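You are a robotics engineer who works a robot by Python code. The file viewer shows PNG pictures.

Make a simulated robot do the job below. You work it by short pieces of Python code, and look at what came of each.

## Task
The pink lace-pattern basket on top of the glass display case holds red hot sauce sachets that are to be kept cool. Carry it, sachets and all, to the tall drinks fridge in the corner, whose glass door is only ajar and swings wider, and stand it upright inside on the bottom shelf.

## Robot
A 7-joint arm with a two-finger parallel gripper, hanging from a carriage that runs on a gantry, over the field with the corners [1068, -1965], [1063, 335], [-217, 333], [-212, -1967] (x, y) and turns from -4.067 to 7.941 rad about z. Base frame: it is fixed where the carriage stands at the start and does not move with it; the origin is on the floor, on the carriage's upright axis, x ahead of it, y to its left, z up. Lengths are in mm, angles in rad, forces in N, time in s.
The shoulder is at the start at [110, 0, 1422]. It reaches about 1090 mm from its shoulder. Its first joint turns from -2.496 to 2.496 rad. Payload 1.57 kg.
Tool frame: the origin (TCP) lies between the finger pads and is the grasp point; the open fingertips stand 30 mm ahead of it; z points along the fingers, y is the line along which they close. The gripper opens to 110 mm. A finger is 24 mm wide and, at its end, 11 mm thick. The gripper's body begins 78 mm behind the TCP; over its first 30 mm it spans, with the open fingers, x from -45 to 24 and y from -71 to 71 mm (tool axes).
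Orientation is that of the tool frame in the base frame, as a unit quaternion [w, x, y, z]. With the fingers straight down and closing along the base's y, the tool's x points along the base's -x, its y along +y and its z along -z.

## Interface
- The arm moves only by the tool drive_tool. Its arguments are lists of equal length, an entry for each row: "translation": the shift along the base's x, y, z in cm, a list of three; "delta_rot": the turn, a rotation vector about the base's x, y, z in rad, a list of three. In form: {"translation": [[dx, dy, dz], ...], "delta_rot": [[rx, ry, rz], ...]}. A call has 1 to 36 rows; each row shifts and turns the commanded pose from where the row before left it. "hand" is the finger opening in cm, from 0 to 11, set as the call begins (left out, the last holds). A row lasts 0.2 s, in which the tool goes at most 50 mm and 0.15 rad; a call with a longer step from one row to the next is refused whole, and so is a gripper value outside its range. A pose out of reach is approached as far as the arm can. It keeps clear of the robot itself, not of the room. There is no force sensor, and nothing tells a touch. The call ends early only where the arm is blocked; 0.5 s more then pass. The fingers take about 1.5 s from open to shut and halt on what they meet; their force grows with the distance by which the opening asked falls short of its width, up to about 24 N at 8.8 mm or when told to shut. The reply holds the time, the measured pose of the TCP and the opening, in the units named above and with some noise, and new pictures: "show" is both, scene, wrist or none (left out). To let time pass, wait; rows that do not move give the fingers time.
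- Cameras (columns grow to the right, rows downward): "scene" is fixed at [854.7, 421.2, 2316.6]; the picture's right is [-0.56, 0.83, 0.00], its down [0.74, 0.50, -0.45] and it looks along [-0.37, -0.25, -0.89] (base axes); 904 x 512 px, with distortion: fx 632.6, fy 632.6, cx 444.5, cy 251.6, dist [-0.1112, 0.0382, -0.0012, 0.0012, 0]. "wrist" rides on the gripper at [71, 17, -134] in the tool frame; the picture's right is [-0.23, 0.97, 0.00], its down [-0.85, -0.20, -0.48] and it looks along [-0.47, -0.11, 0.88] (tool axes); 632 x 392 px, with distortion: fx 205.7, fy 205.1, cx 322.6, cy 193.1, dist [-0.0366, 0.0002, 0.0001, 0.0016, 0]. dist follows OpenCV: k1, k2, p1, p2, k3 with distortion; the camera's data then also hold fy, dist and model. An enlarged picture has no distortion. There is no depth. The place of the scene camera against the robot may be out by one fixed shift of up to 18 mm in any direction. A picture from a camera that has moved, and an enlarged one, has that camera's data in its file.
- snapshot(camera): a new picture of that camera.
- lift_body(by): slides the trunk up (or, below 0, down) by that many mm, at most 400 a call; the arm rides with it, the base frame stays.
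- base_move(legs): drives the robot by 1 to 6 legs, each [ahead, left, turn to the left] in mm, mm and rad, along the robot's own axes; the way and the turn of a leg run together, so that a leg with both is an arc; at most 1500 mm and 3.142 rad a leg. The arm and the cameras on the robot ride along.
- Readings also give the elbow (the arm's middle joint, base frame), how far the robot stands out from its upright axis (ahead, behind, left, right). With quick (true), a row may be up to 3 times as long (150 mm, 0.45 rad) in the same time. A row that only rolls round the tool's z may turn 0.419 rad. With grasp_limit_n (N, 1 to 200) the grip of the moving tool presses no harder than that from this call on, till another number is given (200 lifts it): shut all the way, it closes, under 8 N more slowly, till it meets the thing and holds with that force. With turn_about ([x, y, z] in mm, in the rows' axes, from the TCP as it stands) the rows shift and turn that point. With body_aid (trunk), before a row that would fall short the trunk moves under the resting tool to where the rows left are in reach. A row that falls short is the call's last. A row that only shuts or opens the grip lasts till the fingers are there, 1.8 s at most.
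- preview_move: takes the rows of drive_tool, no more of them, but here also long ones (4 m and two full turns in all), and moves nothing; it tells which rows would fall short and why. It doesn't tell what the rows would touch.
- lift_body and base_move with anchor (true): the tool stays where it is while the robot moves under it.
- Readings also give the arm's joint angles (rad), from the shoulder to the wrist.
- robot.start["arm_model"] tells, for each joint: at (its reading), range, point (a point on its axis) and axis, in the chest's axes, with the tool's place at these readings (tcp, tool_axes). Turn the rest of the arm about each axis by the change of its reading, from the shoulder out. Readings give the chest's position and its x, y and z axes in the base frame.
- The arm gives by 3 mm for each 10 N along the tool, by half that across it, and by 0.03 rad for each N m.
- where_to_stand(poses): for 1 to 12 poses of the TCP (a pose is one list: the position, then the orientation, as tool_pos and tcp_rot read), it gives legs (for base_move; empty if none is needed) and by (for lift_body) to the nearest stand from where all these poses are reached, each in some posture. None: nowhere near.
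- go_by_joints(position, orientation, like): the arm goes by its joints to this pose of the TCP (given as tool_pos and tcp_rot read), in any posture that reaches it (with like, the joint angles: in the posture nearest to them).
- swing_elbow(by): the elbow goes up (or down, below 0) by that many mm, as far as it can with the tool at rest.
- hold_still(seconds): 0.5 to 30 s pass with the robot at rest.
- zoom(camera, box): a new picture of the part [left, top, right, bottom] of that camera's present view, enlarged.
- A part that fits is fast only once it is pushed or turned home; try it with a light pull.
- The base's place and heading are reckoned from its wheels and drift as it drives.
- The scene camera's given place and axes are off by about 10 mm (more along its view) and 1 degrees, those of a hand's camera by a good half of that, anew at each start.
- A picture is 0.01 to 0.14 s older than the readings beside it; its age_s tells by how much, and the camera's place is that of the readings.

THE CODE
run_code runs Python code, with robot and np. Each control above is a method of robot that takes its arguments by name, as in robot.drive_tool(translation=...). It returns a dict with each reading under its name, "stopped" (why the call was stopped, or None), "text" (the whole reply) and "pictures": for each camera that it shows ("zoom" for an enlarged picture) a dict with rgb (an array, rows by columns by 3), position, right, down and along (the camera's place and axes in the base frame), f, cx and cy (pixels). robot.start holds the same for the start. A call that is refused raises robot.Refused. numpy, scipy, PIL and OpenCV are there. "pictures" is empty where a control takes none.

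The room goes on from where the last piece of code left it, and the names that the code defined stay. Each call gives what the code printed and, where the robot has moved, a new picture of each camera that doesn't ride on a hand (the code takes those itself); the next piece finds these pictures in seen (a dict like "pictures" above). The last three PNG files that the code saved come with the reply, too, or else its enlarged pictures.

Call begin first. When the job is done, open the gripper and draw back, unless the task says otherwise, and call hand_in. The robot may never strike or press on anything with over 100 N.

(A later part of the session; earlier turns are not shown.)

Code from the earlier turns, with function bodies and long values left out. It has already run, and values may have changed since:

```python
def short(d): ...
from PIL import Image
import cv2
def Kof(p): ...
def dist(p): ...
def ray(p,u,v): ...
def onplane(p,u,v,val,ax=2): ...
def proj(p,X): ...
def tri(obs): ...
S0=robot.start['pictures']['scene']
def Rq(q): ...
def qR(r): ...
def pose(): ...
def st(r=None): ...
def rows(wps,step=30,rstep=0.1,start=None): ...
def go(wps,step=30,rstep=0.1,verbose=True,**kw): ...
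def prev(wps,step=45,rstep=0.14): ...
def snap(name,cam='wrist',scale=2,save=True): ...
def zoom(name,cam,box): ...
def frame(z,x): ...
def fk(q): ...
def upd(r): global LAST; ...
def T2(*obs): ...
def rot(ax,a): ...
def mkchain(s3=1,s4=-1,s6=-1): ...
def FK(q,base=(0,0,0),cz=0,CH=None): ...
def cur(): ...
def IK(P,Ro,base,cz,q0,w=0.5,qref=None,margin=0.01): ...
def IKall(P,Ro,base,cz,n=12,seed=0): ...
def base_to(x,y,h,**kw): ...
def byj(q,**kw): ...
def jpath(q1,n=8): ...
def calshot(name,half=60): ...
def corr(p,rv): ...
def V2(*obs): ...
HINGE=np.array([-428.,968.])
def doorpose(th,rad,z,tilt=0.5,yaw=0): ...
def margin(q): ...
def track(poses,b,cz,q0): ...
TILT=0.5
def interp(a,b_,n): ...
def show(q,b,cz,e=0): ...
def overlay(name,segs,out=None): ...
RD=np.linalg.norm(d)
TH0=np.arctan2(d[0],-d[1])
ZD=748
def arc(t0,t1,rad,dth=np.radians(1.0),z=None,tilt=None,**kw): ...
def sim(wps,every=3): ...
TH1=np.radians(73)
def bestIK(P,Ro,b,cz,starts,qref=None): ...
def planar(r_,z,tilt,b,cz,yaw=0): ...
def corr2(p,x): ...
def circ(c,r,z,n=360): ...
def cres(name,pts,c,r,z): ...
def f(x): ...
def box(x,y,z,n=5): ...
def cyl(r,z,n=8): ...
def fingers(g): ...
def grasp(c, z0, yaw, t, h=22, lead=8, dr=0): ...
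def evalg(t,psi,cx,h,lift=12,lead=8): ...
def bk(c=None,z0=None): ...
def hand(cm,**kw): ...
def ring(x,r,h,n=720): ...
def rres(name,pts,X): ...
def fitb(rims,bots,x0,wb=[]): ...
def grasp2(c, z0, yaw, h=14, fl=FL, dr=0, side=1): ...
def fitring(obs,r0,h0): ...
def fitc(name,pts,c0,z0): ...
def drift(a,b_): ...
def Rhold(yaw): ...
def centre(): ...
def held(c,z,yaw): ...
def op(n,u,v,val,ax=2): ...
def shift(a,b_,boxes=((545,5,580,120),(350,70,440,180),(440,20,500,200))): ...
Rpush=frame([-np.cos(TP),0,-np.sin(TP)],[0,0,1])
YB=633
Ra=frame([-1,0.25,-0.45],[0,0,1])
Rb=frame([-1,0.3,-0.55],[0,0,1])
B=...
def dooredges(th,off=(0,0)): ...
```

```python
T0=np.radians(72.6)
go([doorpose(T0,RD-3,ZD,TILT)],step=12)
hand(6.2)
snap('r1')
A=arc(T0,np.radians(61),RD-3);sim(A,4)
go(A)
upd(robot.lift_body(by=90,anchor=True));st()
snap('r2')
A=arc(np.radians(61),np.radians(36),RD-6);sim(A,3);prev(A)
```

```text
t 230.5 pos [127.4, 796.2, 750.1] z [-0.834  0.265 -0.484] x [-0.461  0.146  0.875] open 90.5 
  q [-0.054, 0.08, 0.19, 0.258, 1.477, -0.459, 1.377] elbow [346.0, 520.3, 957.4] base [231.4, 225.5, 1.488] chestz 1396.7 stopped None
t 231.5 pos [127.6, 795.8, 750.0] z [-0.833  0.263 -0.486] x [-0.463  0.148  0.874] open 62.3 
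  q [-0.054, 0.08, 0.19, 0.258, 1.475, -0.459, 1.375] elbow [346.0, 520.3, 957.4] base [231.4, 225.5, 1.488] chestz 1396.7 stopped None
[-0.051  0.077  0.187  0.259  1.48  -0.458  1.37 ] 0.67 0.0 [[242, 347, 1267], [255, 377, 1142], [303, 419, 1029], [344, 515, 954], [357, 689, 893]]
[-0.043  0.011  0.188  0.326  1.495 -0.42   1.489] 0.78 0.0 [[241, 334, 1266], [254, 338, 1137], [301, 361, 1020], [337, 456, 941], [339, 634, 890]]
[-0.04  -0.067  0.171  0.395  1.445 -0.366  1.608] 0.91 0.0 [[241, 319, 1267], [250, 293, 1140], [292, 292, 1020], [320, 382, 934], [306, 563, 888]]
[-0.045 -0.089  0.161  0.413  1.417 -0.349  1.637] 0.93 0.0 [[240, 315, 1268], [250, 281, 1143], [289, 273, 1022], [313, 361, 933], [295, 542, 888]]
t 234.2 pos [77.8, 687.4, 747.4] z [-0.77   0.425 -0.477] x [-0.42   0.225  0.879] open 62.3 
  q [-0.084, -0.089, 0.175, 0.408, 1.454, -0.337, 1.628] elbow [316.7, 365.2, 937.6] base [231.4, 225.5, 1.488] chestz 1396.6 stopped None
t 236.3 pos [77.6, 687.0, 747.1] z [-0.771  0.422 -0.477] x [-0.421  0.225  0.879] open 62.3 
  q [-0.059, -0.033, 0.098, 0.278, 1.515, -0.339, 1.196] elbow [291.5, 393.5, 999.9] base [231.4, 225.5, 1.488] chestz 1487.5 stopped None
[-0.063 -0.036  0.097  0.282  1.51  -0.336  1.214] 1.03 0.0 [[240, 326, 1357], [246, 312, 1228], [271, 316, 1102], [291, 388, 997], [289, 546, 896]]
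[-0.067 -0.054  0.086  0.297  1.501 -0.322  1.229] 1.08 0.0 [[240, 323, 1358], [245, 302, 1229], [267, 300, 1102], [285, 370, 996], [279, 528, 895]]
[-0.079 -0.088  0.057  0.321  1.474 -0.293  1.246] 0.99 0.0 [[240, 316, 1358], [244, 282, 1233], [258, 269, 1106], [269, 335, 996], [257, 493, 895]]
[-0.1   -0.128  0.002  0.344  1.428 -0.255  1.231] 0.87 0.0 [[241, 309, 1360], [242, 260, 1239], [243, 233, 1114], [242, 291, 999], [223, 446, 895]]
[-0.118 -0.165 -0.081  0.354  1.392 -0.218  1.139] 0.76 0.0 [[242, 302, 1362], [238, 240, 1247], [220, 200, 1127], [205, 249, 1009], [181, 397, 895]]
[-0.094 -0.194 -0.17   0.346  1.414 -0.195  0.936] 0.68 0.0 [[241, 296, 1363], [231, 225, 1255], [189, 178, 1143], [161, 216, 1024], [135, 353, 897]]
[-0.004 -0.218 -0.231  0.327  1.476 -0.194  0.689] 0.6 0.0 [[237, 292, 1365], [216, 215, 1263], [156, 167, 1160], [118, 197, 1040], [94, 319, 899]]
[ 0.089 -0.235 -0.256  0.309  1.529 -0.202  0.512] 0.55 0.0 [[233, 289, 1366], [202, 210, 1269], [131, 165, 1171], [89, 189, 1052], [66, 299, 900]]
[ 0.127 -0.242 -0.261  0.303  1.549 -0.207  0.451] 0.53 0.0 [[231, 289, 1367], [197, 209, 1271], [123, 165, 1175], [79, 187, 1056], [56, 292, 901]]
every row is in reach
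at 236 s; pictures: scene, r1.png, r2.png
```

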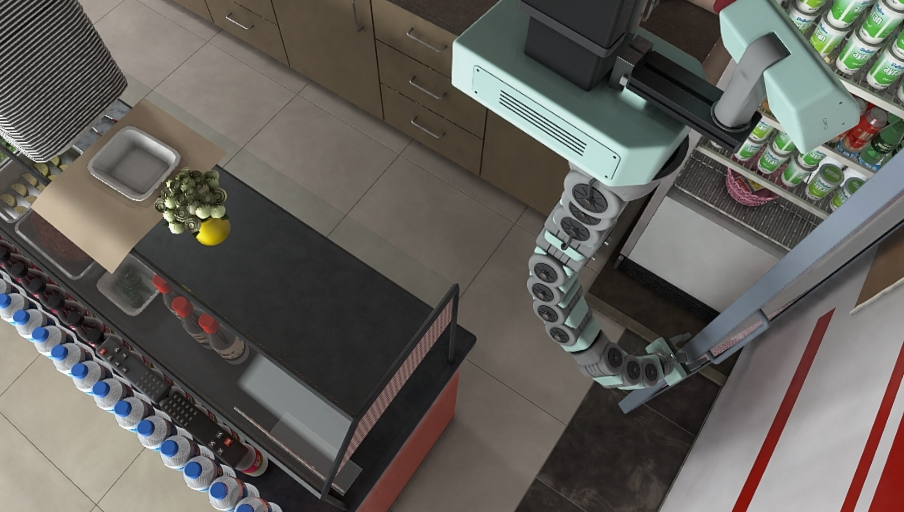

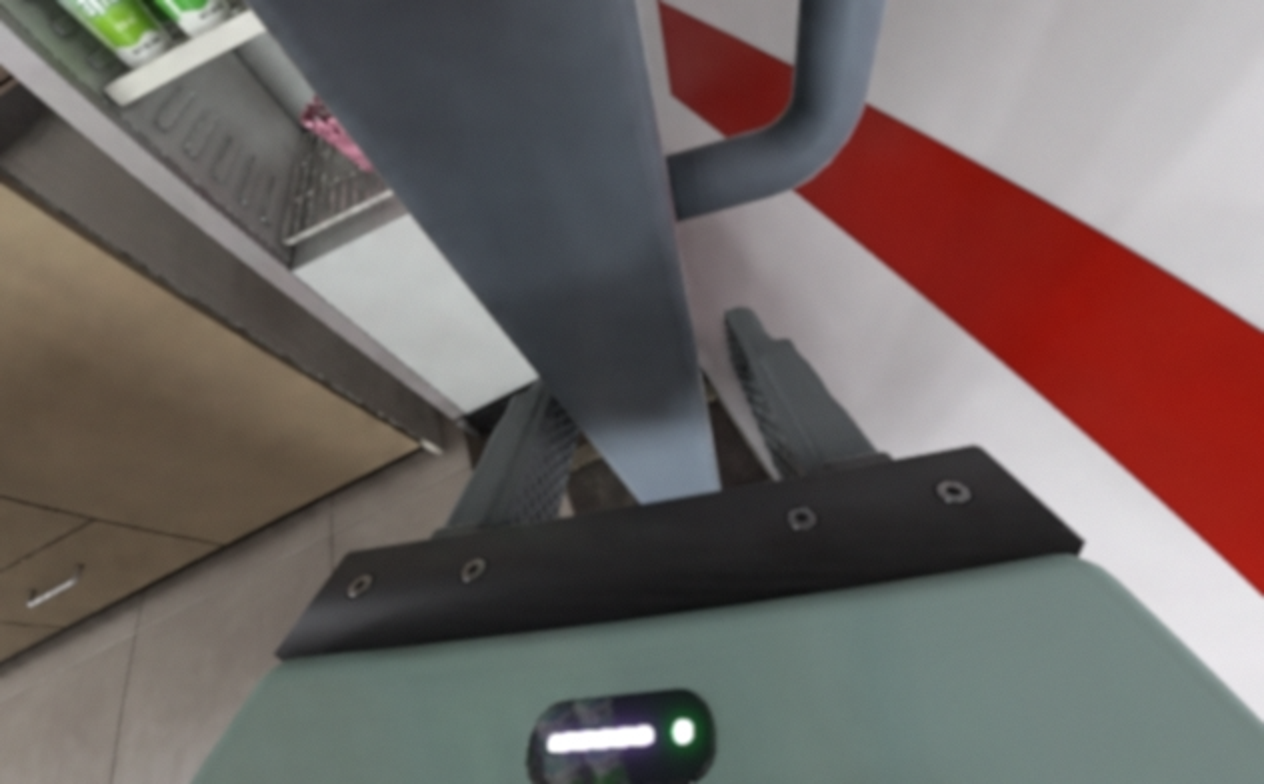

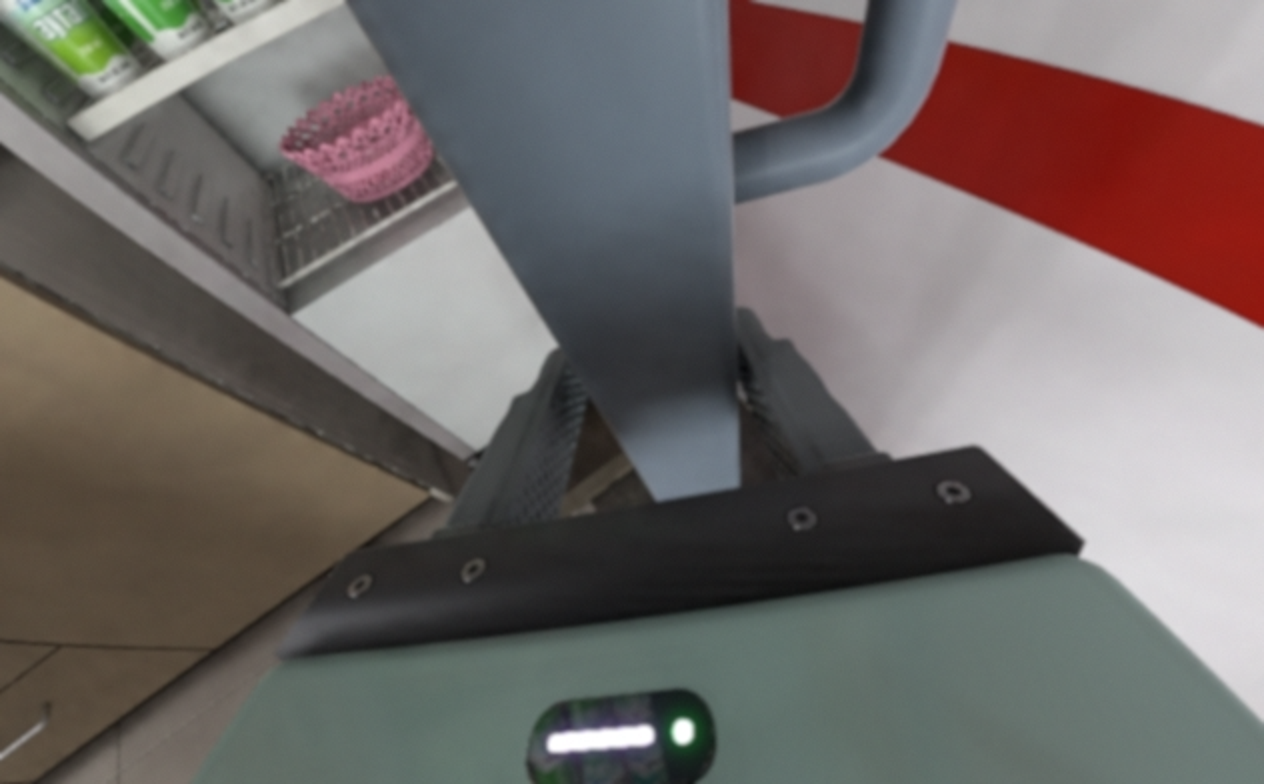

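```python
TE=TH0-np.radians(0.9)
A=arc(np.radians(61),TE,RD-6);prev(A)
go(A)
hand(9)
go([doorpose(TE,RD+80,ZD,TILT)],step=15)
s1=snap('s1','scene',save=False)
a=S0['rgb'][150:400,560:904];b_=s1['rgb'][150:400,560:904]
Image.fromarray(np.hstack([a,b_,((a.astype(int)+b_)//2).astype(np.uint8)])).resize((344*3*3//2,375),Image.BICUBIC).save('cmp.png')
snap('r3')
```

```text
every row is in reach
t 243.6 pos [-140.4, 468.8, 747.0] z [-0.439  0.763 -0.475] x [-0.235  0.413  0.88 ] open 62.3 
  q [0.445, -0.279, -0.23, 0.244, 1.693, -0.255, 0.056] elbow [14.8, 182.5, 1075.8] base [231.4, 225.5, 1.488] chestz 1487.4 stopped None
t 244.5 pos [-140.3, 468.9, 747.0] z [-0.438  0.763 -0.476] x [-0.236  0.414  0.879] open 90.4 
  q [0.445, -0.279, -0.23, 0.244, 1.693, -0.255, 0.056] elbow [14.8, 182.5, 1075.8] base [231.4, 225.5, 1.488] chestz 1487.4 stopped None
t 246.2 pos [-99.8, 392.7, 749.2] z [-0.436  0.762 -0.479] x [-0.234  0.418  0.878] open 90.4 
  q [0.473, -0.316, -0.124, 0.274, 1.796, -0.3, 0.108] elbow [34.8, 123.8, 1087.5] base [231.4, 225.5, 1.488] chestz 1487.4 stopped None
at 246 s; pictures: scene, cmp.png, r3.png
```

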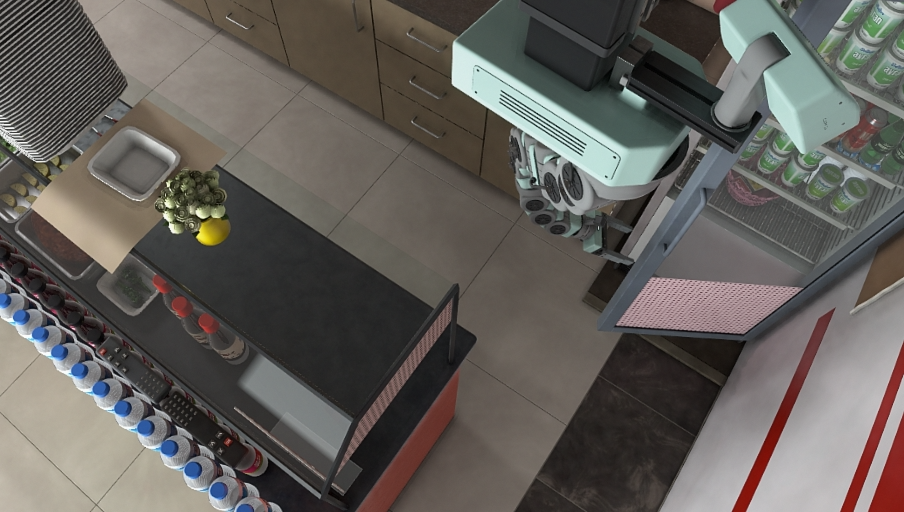

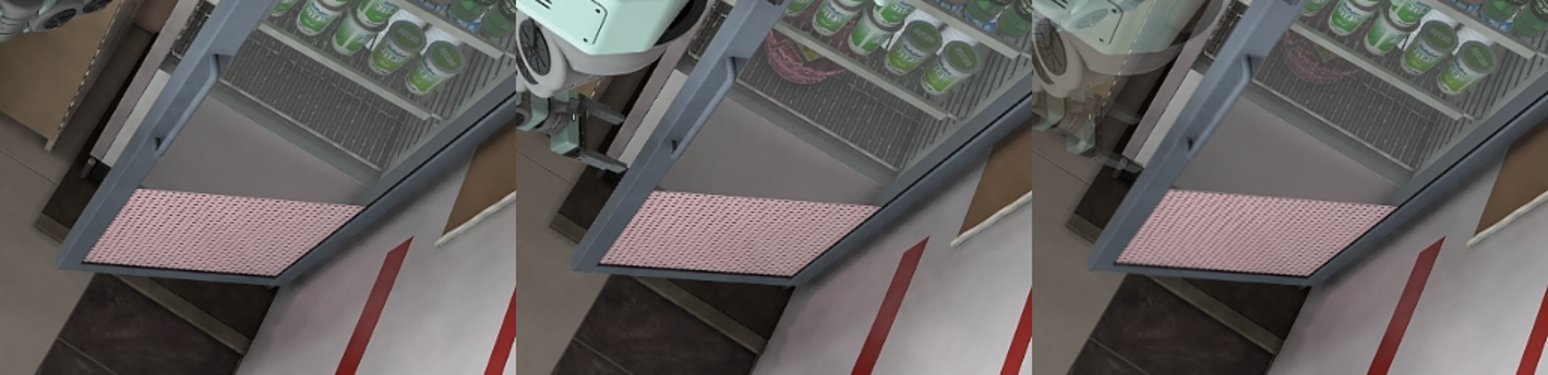

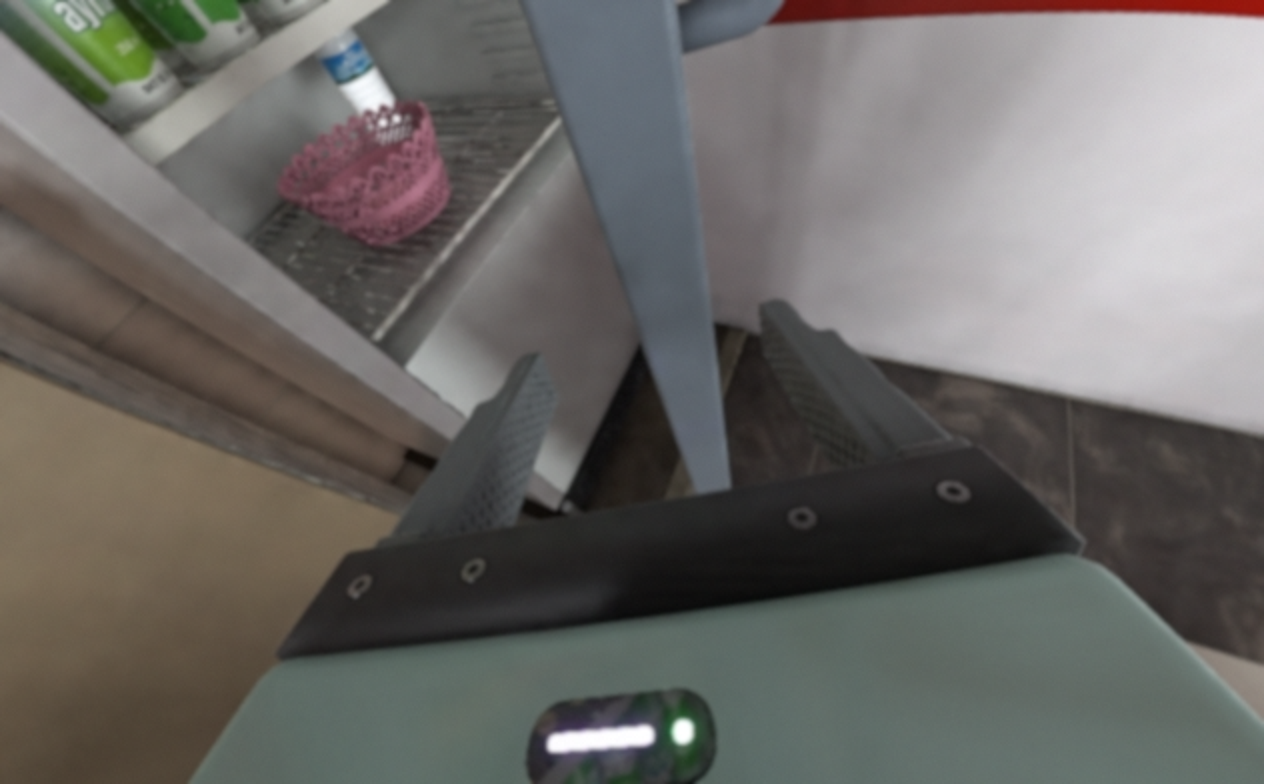

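```python
hand(11)
base_to(200,-150,1.488)
upd(robot.hold_still(seconds=2))
s2=snap('s2','scene',save=False)
d=np.abs(cv2.GaussianBlur(S0['rgb'],(0,0),1).astype(int)-cv2.GaussianBlur(s2['rgb'],(0,0),1)).max(2)
Image.fromarray(np.clip(d*4,0,255).astype(np.uint8)).save('diff.png')
z=zoom('zend','scene',[680,120,860,250])
snap('wend')
```

```text
t 246.9 pos [-100.1, 392.2, 749.2] z [-0.436  0.762 -0.479] x [-0.234  0.418  0.878] open 110.1 
  q [0.475, -0.316, -0.124, 0.272, 1.796, -0.3, 0.108] elbow [34.8, 123.8, 1087.5] base [231.4, 225.5, 1.488] chestz 1487.4 stopped None
t 249.1 pos [-129.5, 16.1, 748.9] z [-0.438  0.759 -0.481] x [-0.237  0.419  0.877] open 110.1 
  q [0.476, -0.316, -0.122, 0.272, 1.799, -0.3, 0.106] elbow [6.6, -250.4, 1088.2] base [203.8, -146.7, 1.494] chestz 1486.6 stopped None
[347.0, 192.0, 417.0, 102.0]
at 251 s; pictures: scene, diff.png, zend.png, wend.png
```

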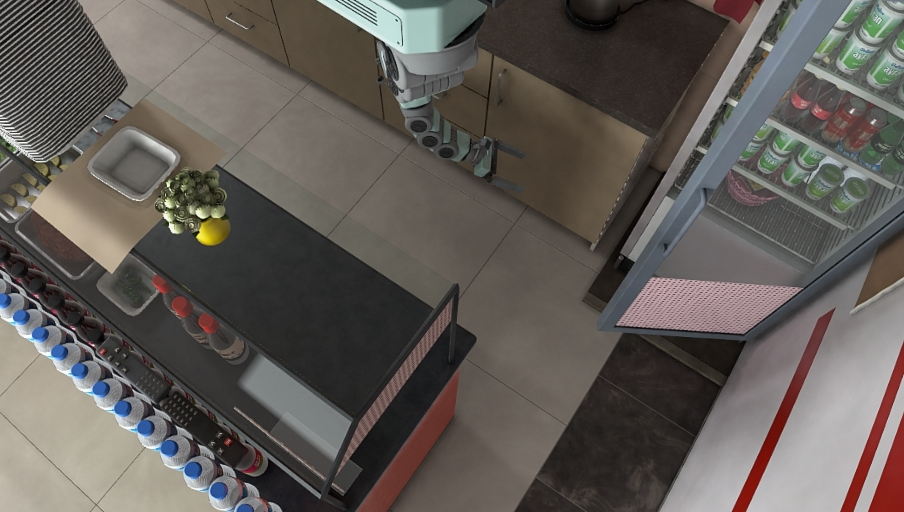

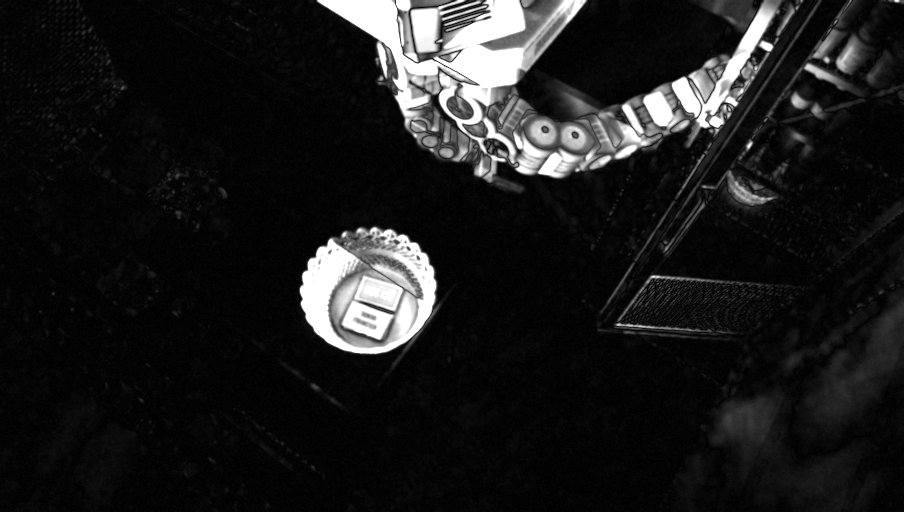

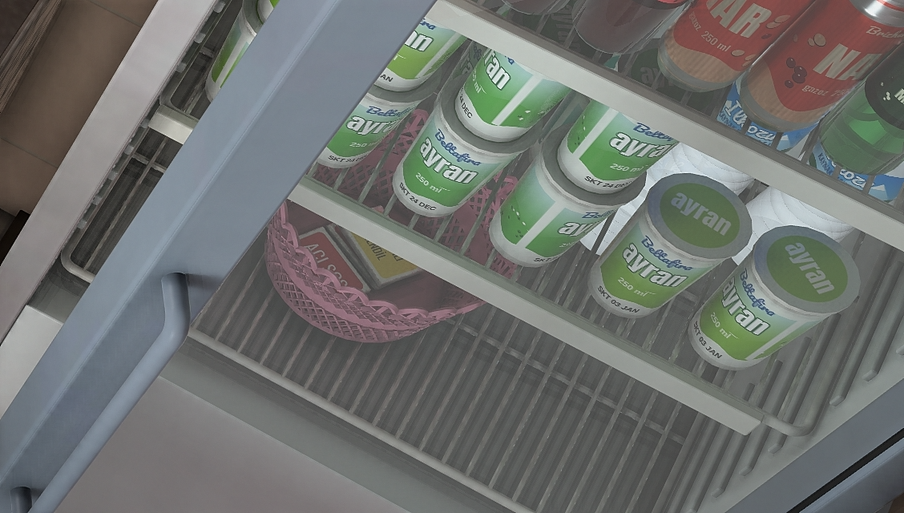

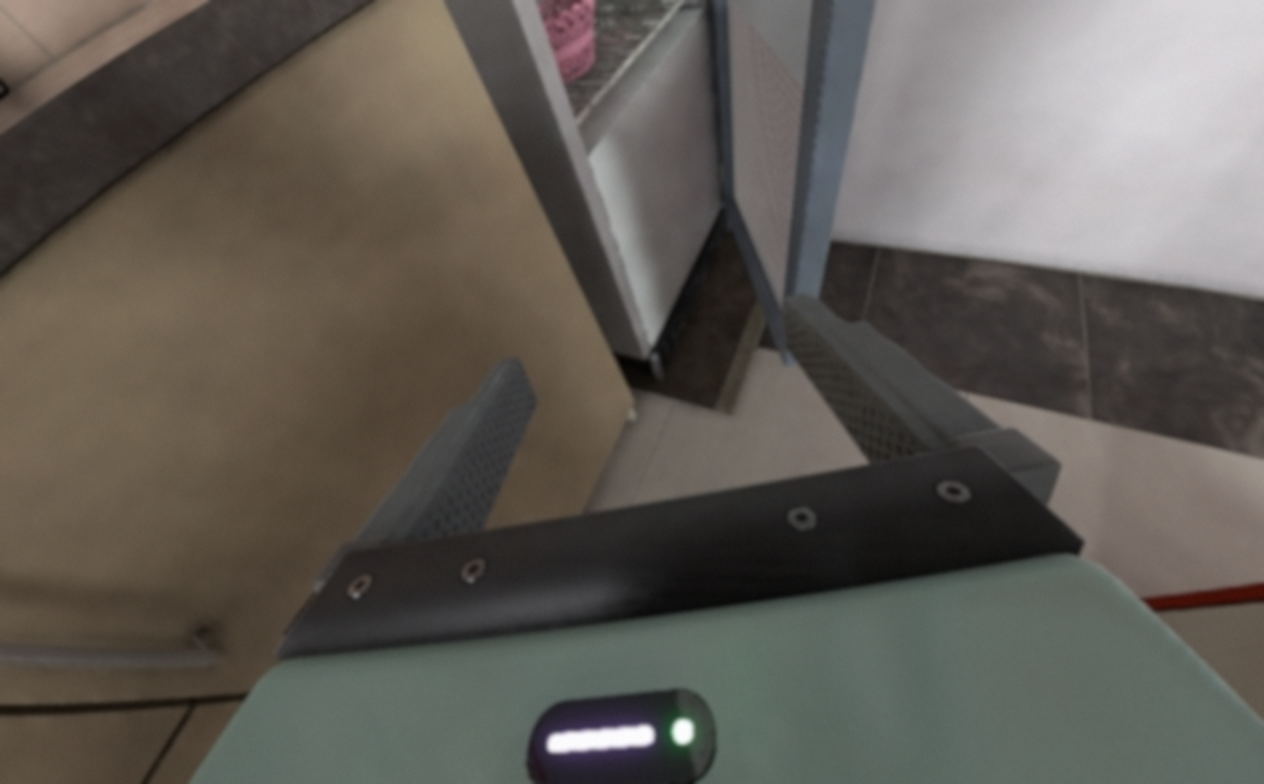

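Request:
hand_in()

```text
Handed in.
```

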